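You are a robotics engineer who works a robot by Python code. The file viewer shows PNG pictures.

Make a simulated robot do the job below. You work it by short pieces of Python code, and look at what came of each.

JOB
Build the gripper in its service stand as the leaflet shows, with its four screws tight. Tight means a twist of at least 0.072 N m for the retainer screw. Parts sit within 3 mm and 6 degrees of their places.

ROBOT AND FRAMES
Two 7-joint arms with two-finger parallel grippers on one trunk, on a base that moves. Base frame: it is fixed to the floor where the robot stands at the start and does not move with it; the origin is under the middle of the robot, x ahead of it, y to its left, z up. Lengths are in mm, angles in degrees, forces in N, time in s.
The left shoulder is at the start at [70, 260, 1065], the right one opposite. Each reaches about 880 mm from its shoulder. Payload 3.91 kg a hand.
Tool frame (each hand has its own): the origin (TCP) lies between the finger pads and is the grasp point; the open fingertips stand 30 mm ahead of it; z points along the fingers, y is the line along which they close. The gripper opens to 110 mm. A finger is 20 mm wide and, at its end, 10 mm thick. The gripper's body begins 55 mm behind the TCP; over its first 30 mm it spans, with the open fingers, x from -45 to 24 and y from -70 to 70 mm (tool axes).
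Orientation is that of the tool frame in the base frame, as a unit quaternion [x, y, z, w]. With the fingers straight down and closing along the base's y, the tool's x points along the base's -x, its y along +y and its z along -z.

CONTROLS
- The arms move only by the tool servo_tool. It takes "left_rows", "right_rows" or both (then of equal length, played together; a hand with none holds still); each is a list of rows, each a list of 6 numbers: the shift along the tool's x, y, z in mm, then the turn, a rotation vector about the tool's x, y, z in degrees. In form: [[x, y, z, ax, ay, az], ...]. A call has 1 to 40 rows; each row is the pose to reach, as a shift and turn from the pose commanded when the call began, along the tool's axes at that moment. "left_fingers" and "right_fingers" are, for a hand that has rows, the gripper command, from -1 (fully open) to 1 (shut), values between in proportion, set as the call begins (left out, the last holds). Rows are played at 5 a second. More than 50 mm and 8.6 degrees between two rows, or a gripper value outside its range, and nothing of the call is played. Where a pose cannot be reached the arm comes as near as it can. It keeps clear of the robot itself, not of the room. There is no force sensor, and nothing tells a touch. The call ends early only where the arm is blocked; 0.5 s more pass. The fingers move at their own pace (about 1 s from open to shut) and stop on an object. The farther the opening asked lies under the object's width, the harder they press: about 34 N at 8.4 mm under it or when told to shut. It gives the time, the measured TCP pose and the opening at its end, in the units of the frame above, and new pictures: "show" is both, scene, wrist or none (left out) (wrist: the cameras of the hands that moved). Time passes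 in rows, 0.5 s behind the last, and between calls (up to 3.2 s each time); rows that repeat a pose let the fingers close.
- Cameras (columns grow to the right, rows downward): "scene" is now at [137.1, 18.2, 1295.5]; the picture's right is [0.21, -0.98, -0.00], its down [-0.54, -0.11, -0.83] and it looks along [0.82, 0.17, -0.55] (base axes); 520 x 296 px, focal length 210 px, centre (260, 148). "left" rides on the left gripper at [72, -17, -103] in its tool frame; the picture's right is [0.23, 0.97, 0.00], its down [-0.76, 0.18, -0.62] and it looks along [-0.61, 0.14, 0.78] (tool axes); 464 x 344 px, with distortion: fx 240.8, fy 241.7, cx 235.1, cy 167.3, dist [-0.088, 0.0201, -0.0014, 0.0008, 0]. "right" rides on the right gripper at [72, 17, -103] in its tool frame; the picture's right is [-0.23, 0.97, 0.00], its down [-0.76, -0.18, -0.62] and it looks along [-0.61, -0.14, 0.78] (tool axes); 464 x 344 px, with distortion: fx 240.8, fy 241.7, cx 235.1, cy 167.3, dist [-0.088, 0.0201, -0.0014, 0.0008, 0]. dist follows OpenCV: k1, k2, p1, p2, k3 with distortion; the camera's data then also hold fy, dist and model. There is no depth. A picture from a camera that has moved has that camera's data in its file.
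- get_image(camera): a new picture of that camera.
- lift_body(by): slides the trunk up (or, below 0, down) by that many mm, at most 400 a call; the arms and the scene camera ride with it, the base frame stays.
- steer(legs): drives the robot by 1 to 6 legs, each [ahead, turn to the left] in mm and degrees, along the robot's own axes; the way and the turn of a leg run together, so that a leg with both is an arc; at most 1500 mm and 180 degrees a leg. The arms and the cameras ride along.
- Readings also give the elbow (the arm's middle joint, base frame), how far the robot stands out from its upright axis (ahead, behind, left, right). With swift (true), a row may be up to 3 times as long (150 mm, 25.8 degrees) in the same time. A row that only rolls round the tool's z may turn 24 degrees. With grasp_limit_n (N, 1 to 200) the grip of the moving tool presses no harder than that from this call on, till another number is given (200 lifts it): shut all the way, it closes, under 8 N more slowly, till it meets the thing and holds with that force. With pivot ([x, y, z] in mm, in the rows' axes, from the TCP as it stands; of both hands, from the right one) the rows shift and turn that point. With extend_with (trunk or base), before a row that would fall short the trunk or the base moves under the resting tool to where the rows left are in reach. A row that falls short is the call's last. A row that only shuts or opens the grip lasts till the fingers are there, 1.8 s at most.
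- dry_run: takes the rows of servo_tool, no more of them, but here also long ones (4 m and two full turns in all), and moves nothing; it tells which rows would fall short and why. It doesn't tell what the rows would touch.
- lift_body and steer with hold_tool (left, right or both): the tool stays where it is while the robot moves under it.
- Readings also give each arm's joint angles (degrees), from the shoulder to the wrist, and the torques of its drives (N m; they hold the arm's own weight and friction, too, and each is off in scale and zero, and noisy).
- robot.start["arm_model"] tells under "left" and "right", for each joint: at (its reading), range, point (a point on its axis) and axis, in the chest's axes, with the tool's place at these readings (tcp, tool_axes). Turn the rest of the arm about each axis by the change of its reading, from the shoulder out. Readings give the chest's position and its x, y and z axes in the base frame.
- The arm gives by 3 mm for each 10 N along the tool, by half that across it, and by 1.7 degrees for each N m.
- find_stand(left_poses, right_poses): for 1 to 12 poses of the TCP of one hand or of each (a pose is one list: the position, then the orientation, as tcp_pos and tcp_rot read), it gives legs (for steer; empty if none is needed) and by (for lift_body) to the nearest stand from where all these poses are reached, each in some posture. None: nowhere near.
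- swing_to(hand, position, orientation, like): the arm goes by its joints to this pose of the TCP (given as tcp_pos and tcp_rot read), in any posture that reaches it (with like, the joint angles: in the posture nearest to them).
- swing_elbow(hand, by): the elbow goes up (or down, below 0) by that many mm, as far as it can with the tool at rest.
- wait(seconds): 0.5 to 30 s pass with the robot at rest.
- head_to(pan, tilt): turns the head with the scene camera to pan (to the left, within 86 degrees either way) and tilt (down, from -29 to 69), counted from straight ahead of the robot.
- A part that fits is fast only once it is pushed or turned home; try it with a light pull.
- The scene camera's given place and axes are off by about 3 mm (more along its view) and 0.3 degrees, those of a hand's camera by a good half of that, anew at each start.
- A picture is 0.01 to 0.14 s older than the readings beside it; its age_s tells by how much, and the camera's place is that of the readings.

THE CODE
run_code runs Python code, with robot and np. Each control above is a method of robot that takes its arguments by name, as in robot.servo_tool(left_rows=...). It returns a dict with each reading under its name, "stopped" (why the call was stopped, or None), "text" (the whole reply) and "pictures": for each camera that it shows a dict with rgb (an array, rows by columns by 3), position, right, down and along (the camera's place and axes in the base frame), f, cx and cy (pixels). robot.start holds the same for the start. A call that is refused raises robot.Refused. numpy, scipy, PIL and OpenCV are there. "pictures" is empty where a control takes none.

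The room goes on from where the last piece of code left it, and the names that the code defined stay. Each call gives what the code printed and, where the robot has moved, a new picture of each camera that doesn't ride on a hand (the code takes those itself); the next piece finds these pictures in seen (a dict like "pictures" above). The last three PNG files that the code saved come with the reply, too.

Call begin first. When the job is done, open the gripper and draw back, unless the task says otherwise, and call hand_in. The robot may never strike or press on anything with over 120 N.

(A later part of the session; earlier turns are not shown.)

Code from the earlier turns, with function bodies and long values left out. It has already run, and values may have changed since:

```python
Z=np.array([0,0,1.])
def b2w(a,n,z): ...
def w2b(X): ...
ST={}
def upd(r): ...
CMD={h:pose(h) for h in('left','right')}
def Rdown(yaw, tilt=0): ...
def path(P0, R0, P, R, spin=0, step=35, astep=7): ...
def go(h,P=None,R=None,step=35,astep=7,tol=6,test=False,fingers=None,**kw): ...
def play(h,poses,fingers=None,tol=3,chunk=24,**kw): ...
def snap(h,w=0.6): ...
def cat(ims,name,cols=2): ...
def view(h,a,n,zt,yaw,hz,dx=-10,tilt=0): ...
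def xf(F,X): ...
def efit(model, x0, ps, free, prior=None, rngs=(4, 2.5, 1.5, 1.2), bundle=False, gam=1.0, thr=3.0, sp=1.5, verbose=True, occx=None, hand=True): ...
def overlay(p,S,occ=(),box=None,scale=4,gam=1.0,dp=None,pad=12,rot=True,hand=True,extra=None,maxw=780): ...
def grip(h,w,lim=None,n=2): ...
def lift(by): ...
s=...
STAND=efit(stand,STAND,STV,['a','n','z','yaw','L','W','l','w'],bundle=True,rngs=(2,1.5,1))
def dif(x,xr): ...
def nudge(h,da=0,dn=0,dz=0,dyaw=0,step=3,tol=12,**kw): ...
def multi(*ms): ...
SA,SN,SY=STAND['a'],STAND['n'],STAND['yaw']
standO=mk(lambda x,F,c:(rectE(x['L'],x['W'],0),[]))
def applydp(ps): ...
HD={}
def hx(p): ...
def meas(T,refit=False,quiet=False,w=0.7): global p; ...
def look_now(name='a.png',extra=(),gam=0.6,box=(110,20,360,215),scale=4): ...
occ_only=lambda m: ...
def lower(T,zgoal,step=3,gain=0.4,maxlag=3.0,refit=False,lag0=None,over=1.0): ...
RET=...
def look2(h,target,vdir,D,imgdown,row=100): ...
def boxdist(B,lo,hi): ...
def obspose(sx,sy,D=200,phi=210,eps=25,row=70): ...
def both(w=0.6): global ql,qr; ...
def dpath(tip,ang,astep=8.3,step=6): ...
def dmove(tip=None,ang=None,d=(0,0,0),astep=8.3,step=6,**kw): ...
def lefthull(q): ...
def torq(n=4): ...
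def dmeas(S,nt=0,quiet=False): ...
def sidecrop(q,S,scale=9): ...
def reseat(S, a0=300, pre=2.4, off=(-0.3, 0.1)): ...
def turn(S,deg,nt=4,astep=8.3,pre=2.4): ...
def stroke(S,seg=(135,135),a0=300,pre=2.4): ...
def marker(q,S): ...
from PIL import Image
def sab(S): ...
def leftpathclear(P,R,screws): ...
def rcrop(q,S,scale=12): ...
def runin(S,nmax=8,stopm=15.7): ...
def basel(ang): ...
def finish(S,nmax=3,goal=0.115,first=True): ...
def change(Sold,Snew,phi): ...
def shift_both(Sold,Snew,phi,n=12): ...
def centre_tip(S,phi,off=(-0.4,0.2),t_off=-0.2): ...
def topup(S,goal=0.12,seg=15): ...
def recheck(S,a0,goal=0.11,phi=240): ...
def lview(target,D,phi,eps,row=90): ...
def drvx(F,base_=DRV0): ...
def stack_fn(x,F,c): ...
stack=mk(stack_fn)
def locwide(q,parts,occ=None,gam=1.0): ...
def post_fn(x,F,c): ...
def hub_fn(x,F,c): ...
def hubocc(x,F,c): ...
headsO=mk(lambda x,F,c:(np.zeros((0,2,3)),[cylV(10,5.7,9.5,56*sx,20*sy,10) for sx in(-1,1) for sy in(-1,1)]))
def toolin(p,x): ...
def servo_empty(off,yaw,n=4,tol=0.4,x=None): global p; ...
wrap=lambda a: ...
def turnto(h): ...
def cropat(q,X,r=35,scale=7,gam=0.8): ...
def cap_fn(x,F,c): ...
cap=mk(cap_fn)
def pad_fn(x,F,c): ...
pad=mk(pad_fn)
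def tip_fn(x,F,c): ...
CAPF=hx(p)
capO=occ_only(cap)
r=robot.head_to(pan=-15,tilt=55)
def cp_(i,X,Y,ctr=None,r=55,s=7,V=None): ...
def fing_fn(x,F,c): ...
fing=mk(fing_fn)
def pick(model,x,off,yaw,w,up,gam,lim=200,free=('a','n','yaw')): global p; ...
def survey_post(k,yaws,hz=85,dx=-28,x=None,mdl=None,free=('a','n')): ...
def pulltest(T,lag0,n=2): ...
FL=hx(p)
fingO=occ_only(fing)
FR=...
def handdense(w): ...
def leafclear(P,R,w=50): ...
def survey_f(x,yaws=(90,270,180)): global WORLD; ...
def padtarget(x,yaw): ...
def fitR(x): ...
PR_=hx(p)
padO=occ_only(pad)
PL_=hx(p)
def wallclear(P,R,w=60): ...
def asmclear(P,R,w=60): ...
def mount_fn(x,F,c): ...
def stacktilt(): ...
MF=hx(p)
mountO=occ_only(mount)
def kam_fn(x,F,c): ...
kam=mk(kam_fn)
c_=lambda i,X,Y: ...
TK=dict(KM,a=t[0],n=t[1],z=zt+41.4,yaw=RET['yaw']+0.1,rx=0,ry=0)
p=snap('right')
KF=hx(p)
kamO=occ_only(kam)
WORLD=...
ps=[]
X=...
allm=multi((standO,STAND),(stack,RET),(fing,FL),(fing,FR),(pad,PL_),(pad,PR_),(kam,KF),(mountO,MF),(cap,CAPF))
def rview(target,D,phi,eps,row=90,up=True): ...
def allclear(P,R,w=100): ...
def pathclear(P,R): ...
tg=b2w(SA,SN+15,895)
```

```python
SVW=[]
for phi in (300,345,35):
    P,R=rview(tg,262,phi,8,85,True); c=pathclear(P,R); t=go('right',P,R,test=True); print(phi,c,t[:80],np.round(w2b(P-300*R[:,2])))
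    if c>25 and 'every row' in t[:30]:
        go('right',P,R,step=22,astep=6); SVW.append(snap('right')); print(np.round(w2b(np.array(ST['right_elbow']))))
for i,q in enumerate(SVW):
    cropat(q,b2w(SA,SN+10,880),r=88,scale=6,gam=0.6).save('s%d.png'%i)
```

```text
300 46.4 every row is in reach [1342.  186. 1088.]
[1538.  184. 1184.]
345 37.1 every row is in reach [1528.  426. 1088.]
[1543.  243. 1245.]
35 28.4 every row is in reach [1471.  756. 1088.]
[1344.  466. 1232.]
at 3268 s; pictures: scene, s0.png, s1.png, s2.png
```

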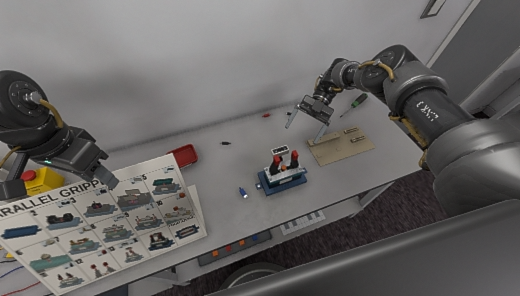

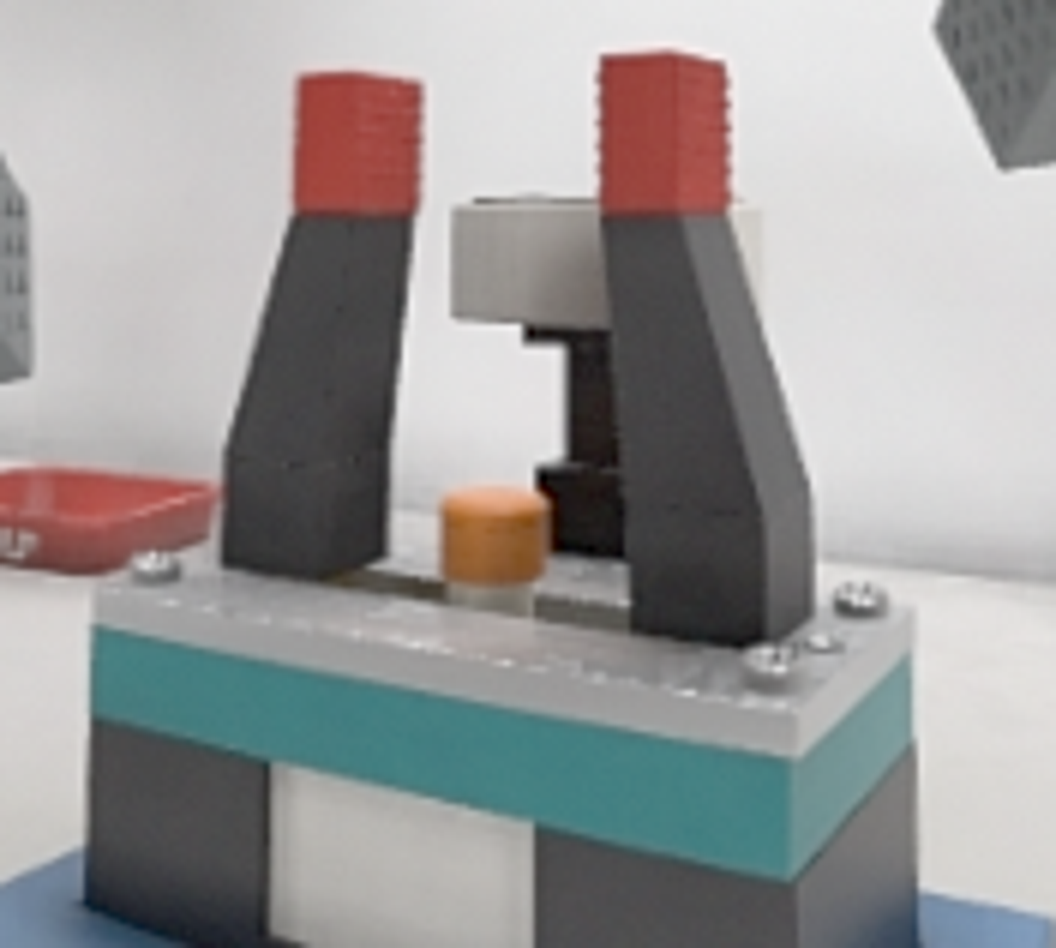

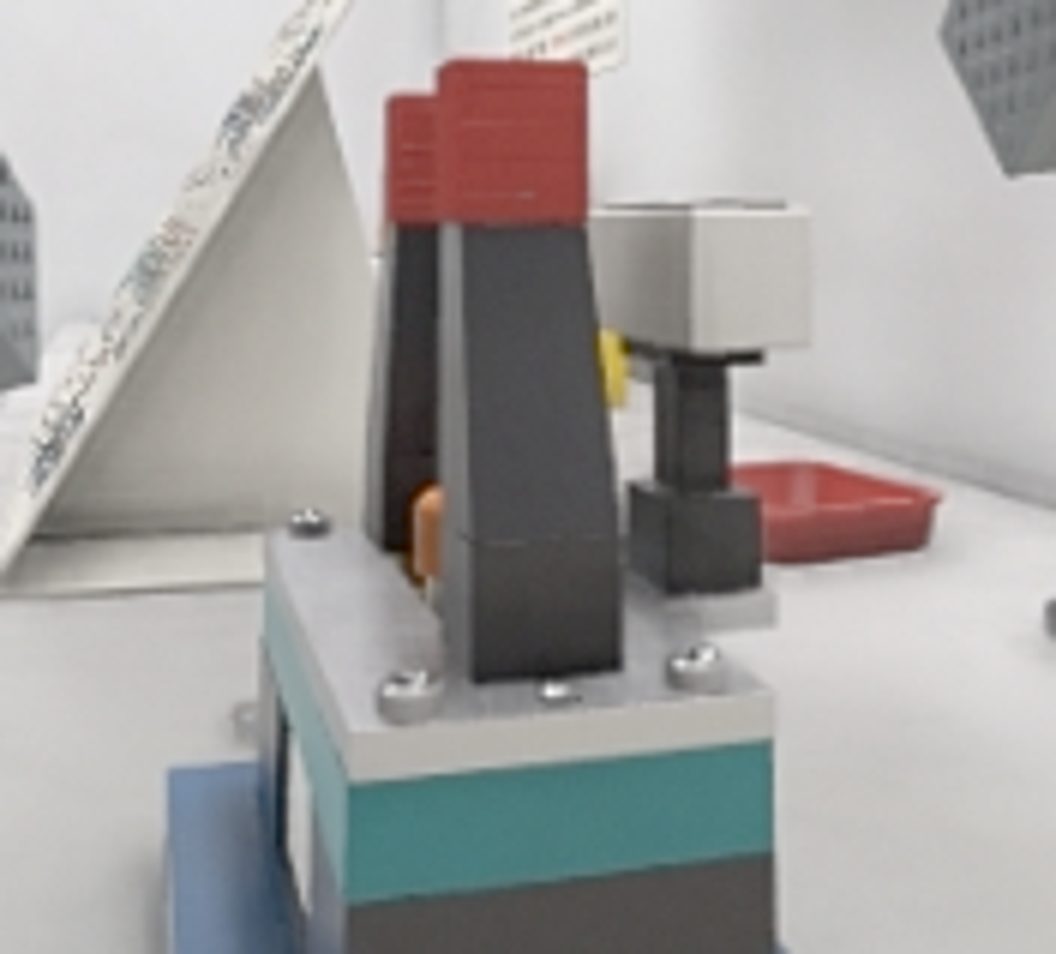

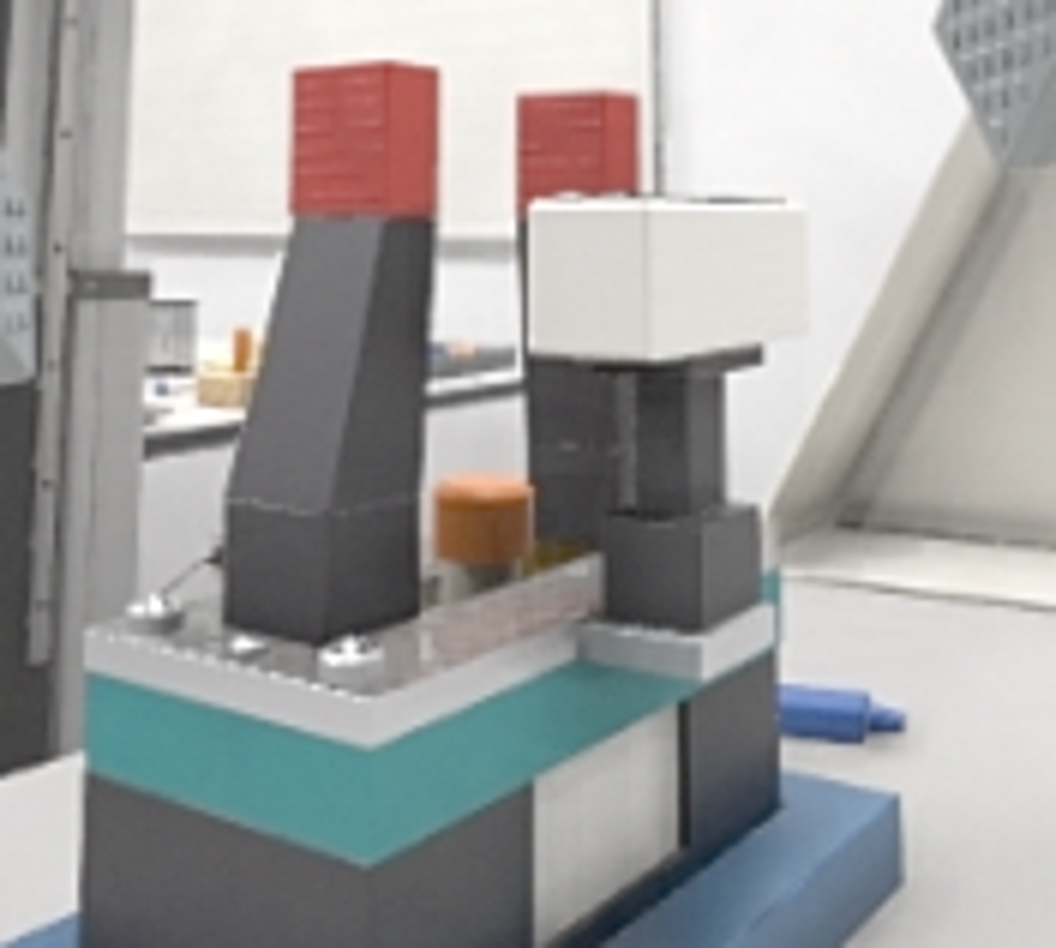

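```python
P0,R0=CMD['right']
P1=P0+[0,0,70]+b2w(30,-20,0); print(pathclear(P1,R0),go('right',P1,R0,test=True)[:60]); go('right',P1,R0)
for pos,y in [((1330,520,1080),270),((1330,500,1100),290),((1320,520,1080),200)]:
    t=go('right',b2w(*pos),Rdown(y),test=True); c=pathclear(b2w(*pos),Rdown(y)); print(pos,y,c,t[:100])
    if 'every row' in t[:30] and c>35: go('right',b2w(*pos),Rdown(y)); break
print(ST['right_joint angles'])
go('right',b2w(1330,440,1130),CMD['right'][1],fingers=-1)
play('left',[CMD['left']]*3,-1)
print(ST['left_width'],ST['right_width'],w2b(CMD['left'][0]),leafclear(*CMD['left'],110))
r=upd(robot.head_to(pan=-18,tilt=52)); s=r['pictures']['scene']['rgb']
Image.fromarray(s).resize((1560,888),Image.BICUBIC).save('sc.png')
```

```text
48.3 every row is in reach
(1330, 520, 1080) 270 72.6 right hand would fall short: row 4, 5, 6, 7, 8, 9, 10, 11, 12, 13, 14, 15, 16, 17, 18, 19, 20, 21 (r
(1330, 500, 1100) 290 72.7 right hand would fall short: row 4, 5, 6, 7, 8, 9, 10, 11, 12, 13, 14, 15, 16, 17, 18, 19, 20, 21, 2
(1320, 520, 1080) 200 72.6 right hand would fall short: row 3, 4, 5, 6, 7, 8, 9, 10, 11, 12, 13 (row 3: joint 3, 5 at its end (
[80.6, 35.5, -137.1, 45.6, 53.9, 102.5, 76.8]
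NOT REACHED: right hand would fall short: row 3, 4, 5, 6 (row 3: joint 3, 5 at its end (1 is at the shoulder); short by 10.0 mm and 0.0 degrees; another posture of the arm reaches the last pose; with extend_with the robot looks for a place from which the rows are in reach)
Traceback (most recent call last):
  File "code266", line 7, in <module>
    go('right',b2w(1330,440,1130),CMD['right'][1],fingers=-1)
    ~~^^^^^^^^^^^^^^^^^^^^^^^^^^^^^^^^^^^^^^^^^^^^^^^^^^^^^^^
  File "code30", line 22, in go
    if 'every row' not in t[:30]: print('NOT REACHED:',t); raise Off()
                                                           ^^^^^^^^^^^
Off
at 3271 s; pictures: scene
```

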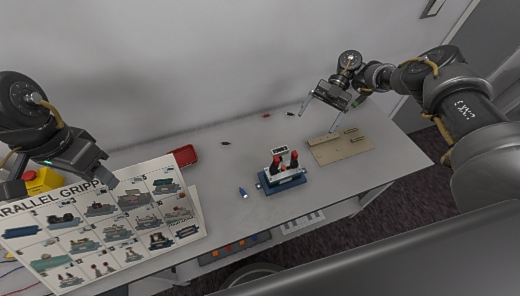

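```python
for phi,D,dz in ((345,290,80),(305,300,110)):
    P,R=rview(tg,D,phi,8,85,True); P=P+[0,0,dz]; c=pathclear(P,R); t=go('right',P,R,test=True); print(phi,c,t[:100])
    if c>35 and 'every row' in t[:30]: go('right',P,R,step=25,astep=6)
for pos,y in [((1330,460,1120),60),((1300,470,1100),60),((1330,460,1120),30)]:
    t=go('right',b2w(*pos),Rdown(y),test=True); c=pathclear(b2w(*pos),Rdown(y)); print(pos,y,c,t[:100])
    if 'every row' in t[:30] and c>35: go('right',b2w(*pos),Rdown(y)); break
play('right',[CMD['right']]*3,-1); play('left',[CMD['left']]*3,-1)
print(ST['left_width'],ST['right_width'],w2b(CMD['left'][0]),w2b(CMD['right'][0]),leafclear(*CMD['left'],110),allclear(*CMD['right']))
upd(robot.wait(seconds=3))
r=upd(robot.head_to(pan=-14,tilt=52)); s=r['pictures']['scene']['rgb']
Image.fromarray(s).resize((1560,888),Image.BICUBIC).save('sc.png')
q=snap('right'); Image.fromarray(q['rgb']).resize((1160,860),Image.BICUBIC).rotate(180).save('r.png')
```

```text
345 71.2 right hand would fall short: row 2, 3, 4, 5, 6, 7, 8 (row 2: joint 3, 5 at its end (1 is at the shou
305 66.9 right hand would fall short: row 2, 3, 4, 5, 6, 7, 8, 9, 10, 11, 12, 13, 14 (row 2: joint 3, 5 at it
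(1330, 460, 1120) 60 71.4 right hand would fall short: row 3, 4, 5, 6, 7, 8, 9, 10, 11, 12, 13, 14, 15 (row 3: joint 3, 5 at i
(1300, 470, 1100) 60 70.1 right hand would fall short: row 3, 4, 5, 6, 7, 8, 9, 10, 11, 12, 13, 14, 15 (row 3: joint 3, 5 at i
(1330, 460, 1120) 30 71.2 right hand would fall short: row 3, 4, 5, 6, 7, 8, 9, 10, 11, 12, 13, 14, 15, 16, 17, 18 (row 3: joi
109.4 110.0 [ 705.08  500.4  1137.4 ] [1284.07  583.9  1017.99] 47.4 71.3
at 3278 s; pictures: scene, sc.png, r.png
```

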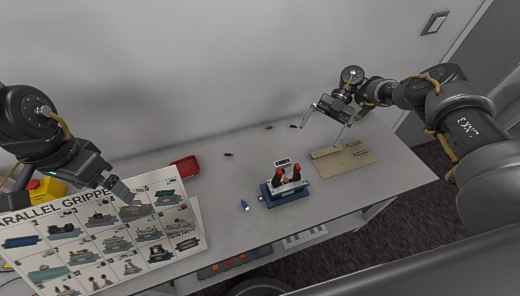

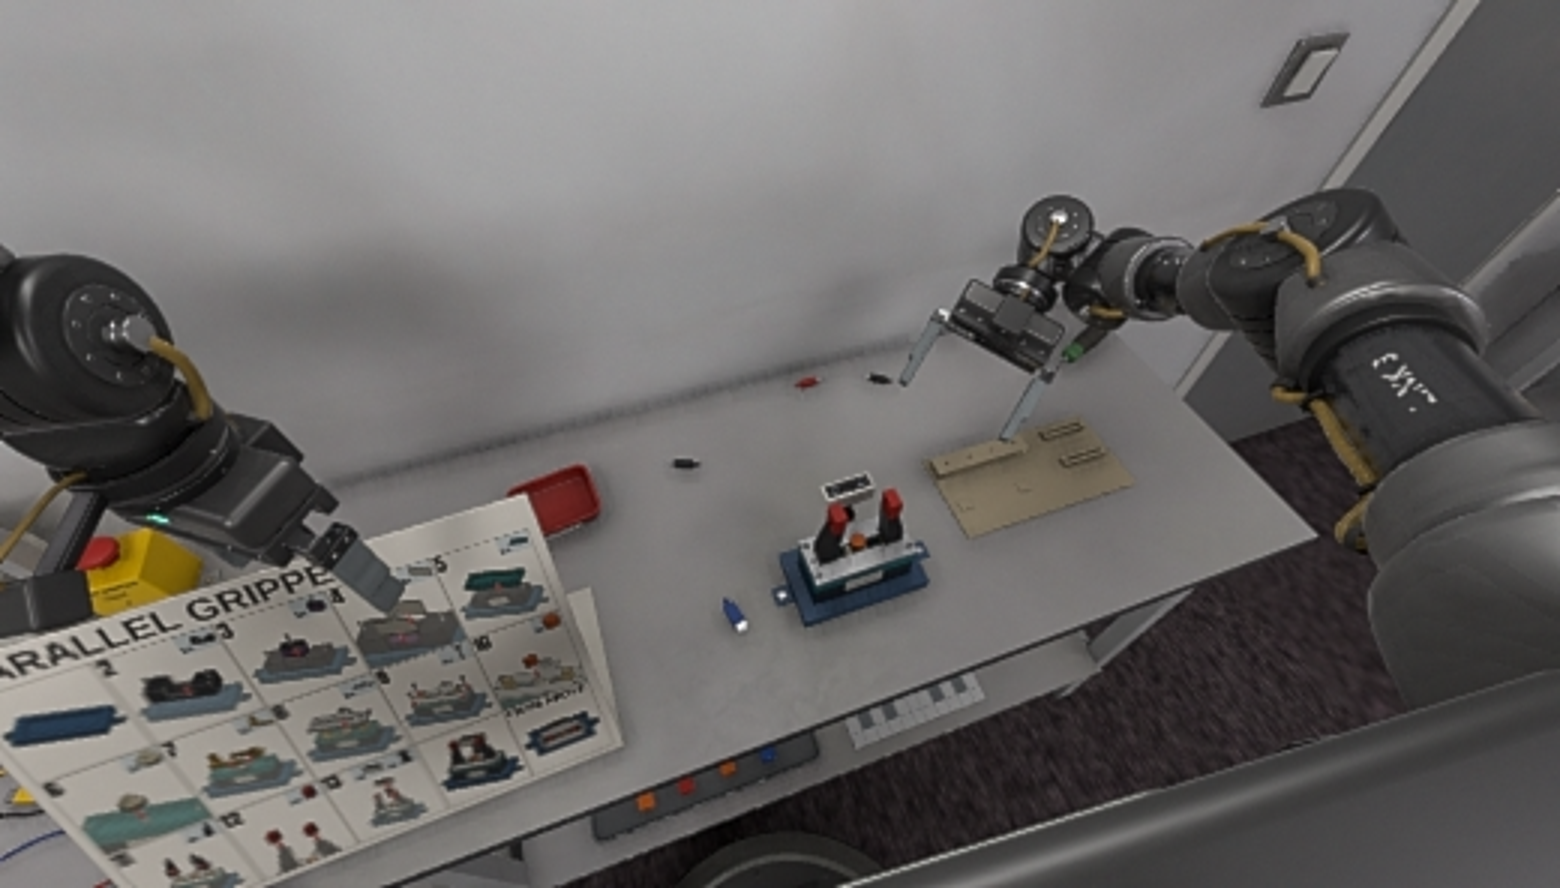

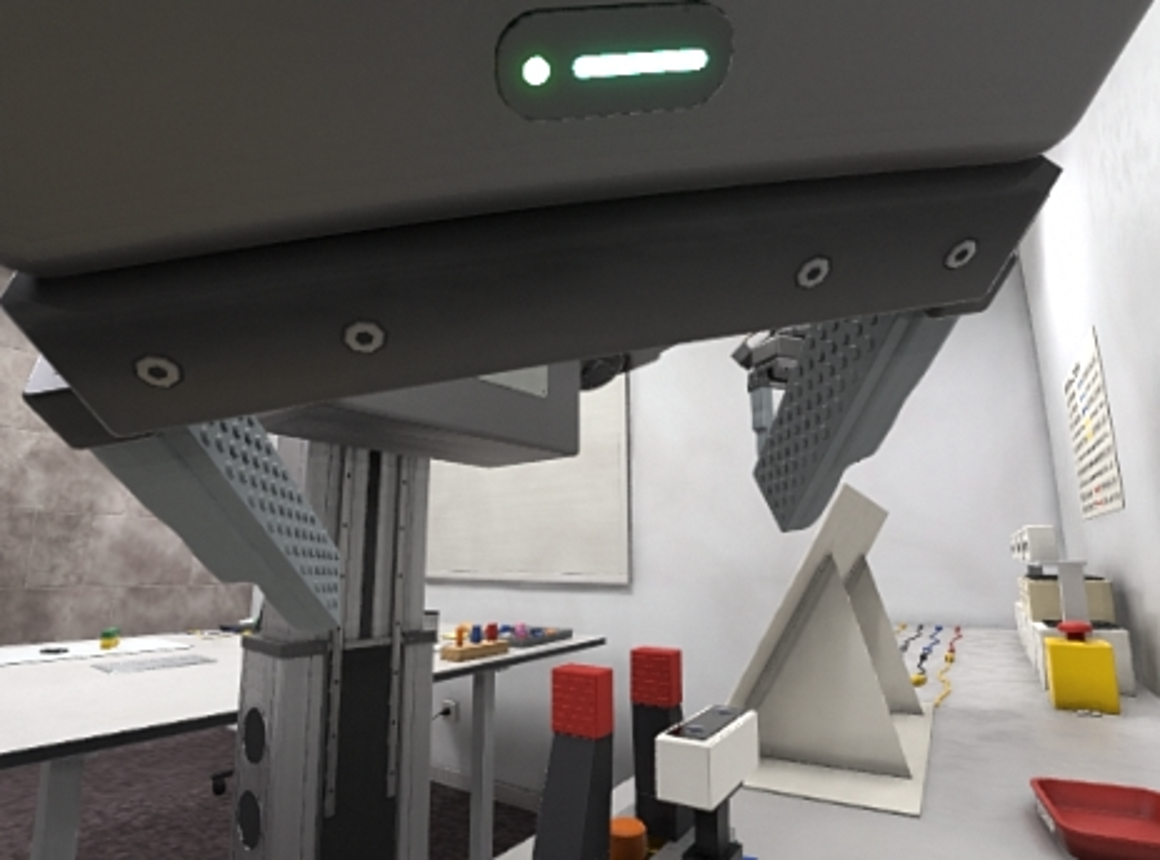

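```python
lift(130)
upd(robot.wait(seconds=2))
print(w2b(CMD['left'][0]),w2b(CMD['right'][0]),leafclear(*CMD['left'],110),allclear(*CMD['right']),asmclear(*CMD['right'],110),ST['left_width'],ST['right_width'])
r=upd(robot.head_to(pan=-20,tilt=56)); s=r['pictures']['scene']['rgb']
Image.fromarray(s).resize((1560,888),Image.BICUBIC).save('sc.png')
```

```text
chest z 1430.6
[ 703.24  502.62 1254.3 ] [1285.08  583.07 1136.3 ] 164.0 74.3 179.1 109.4 110.0
at 3284 s; pictures: scene, sc.png
```

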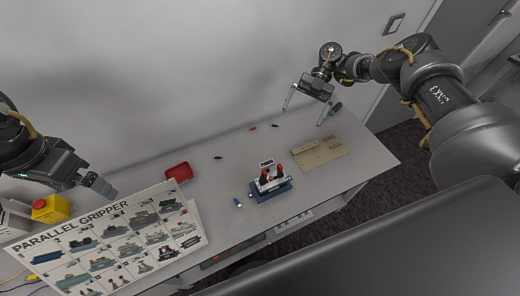

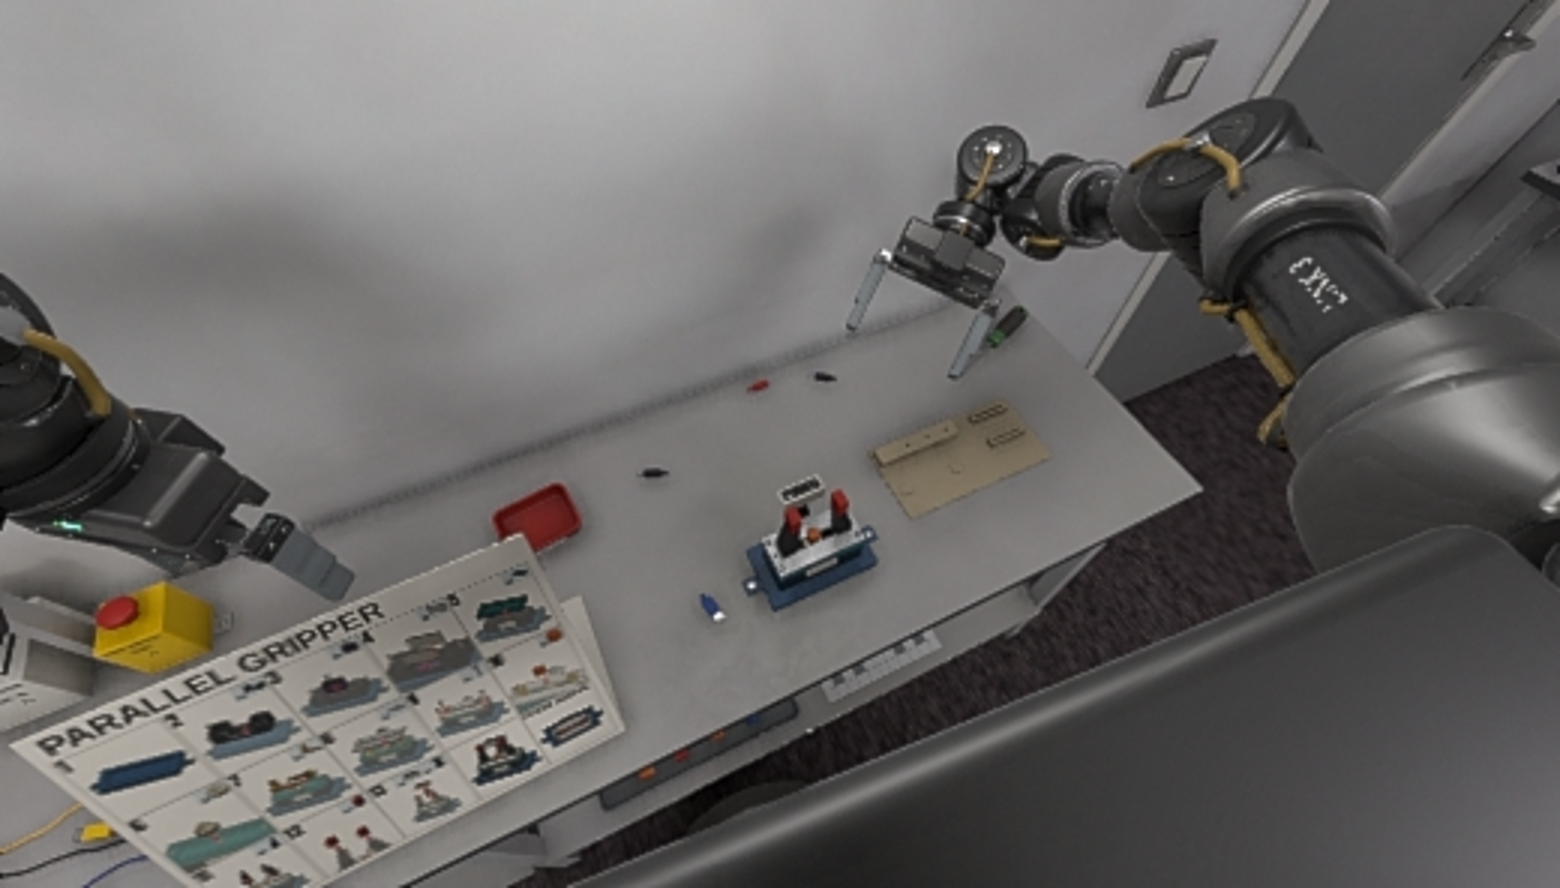

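Request:
hand_in()

```text
Handed in.
```

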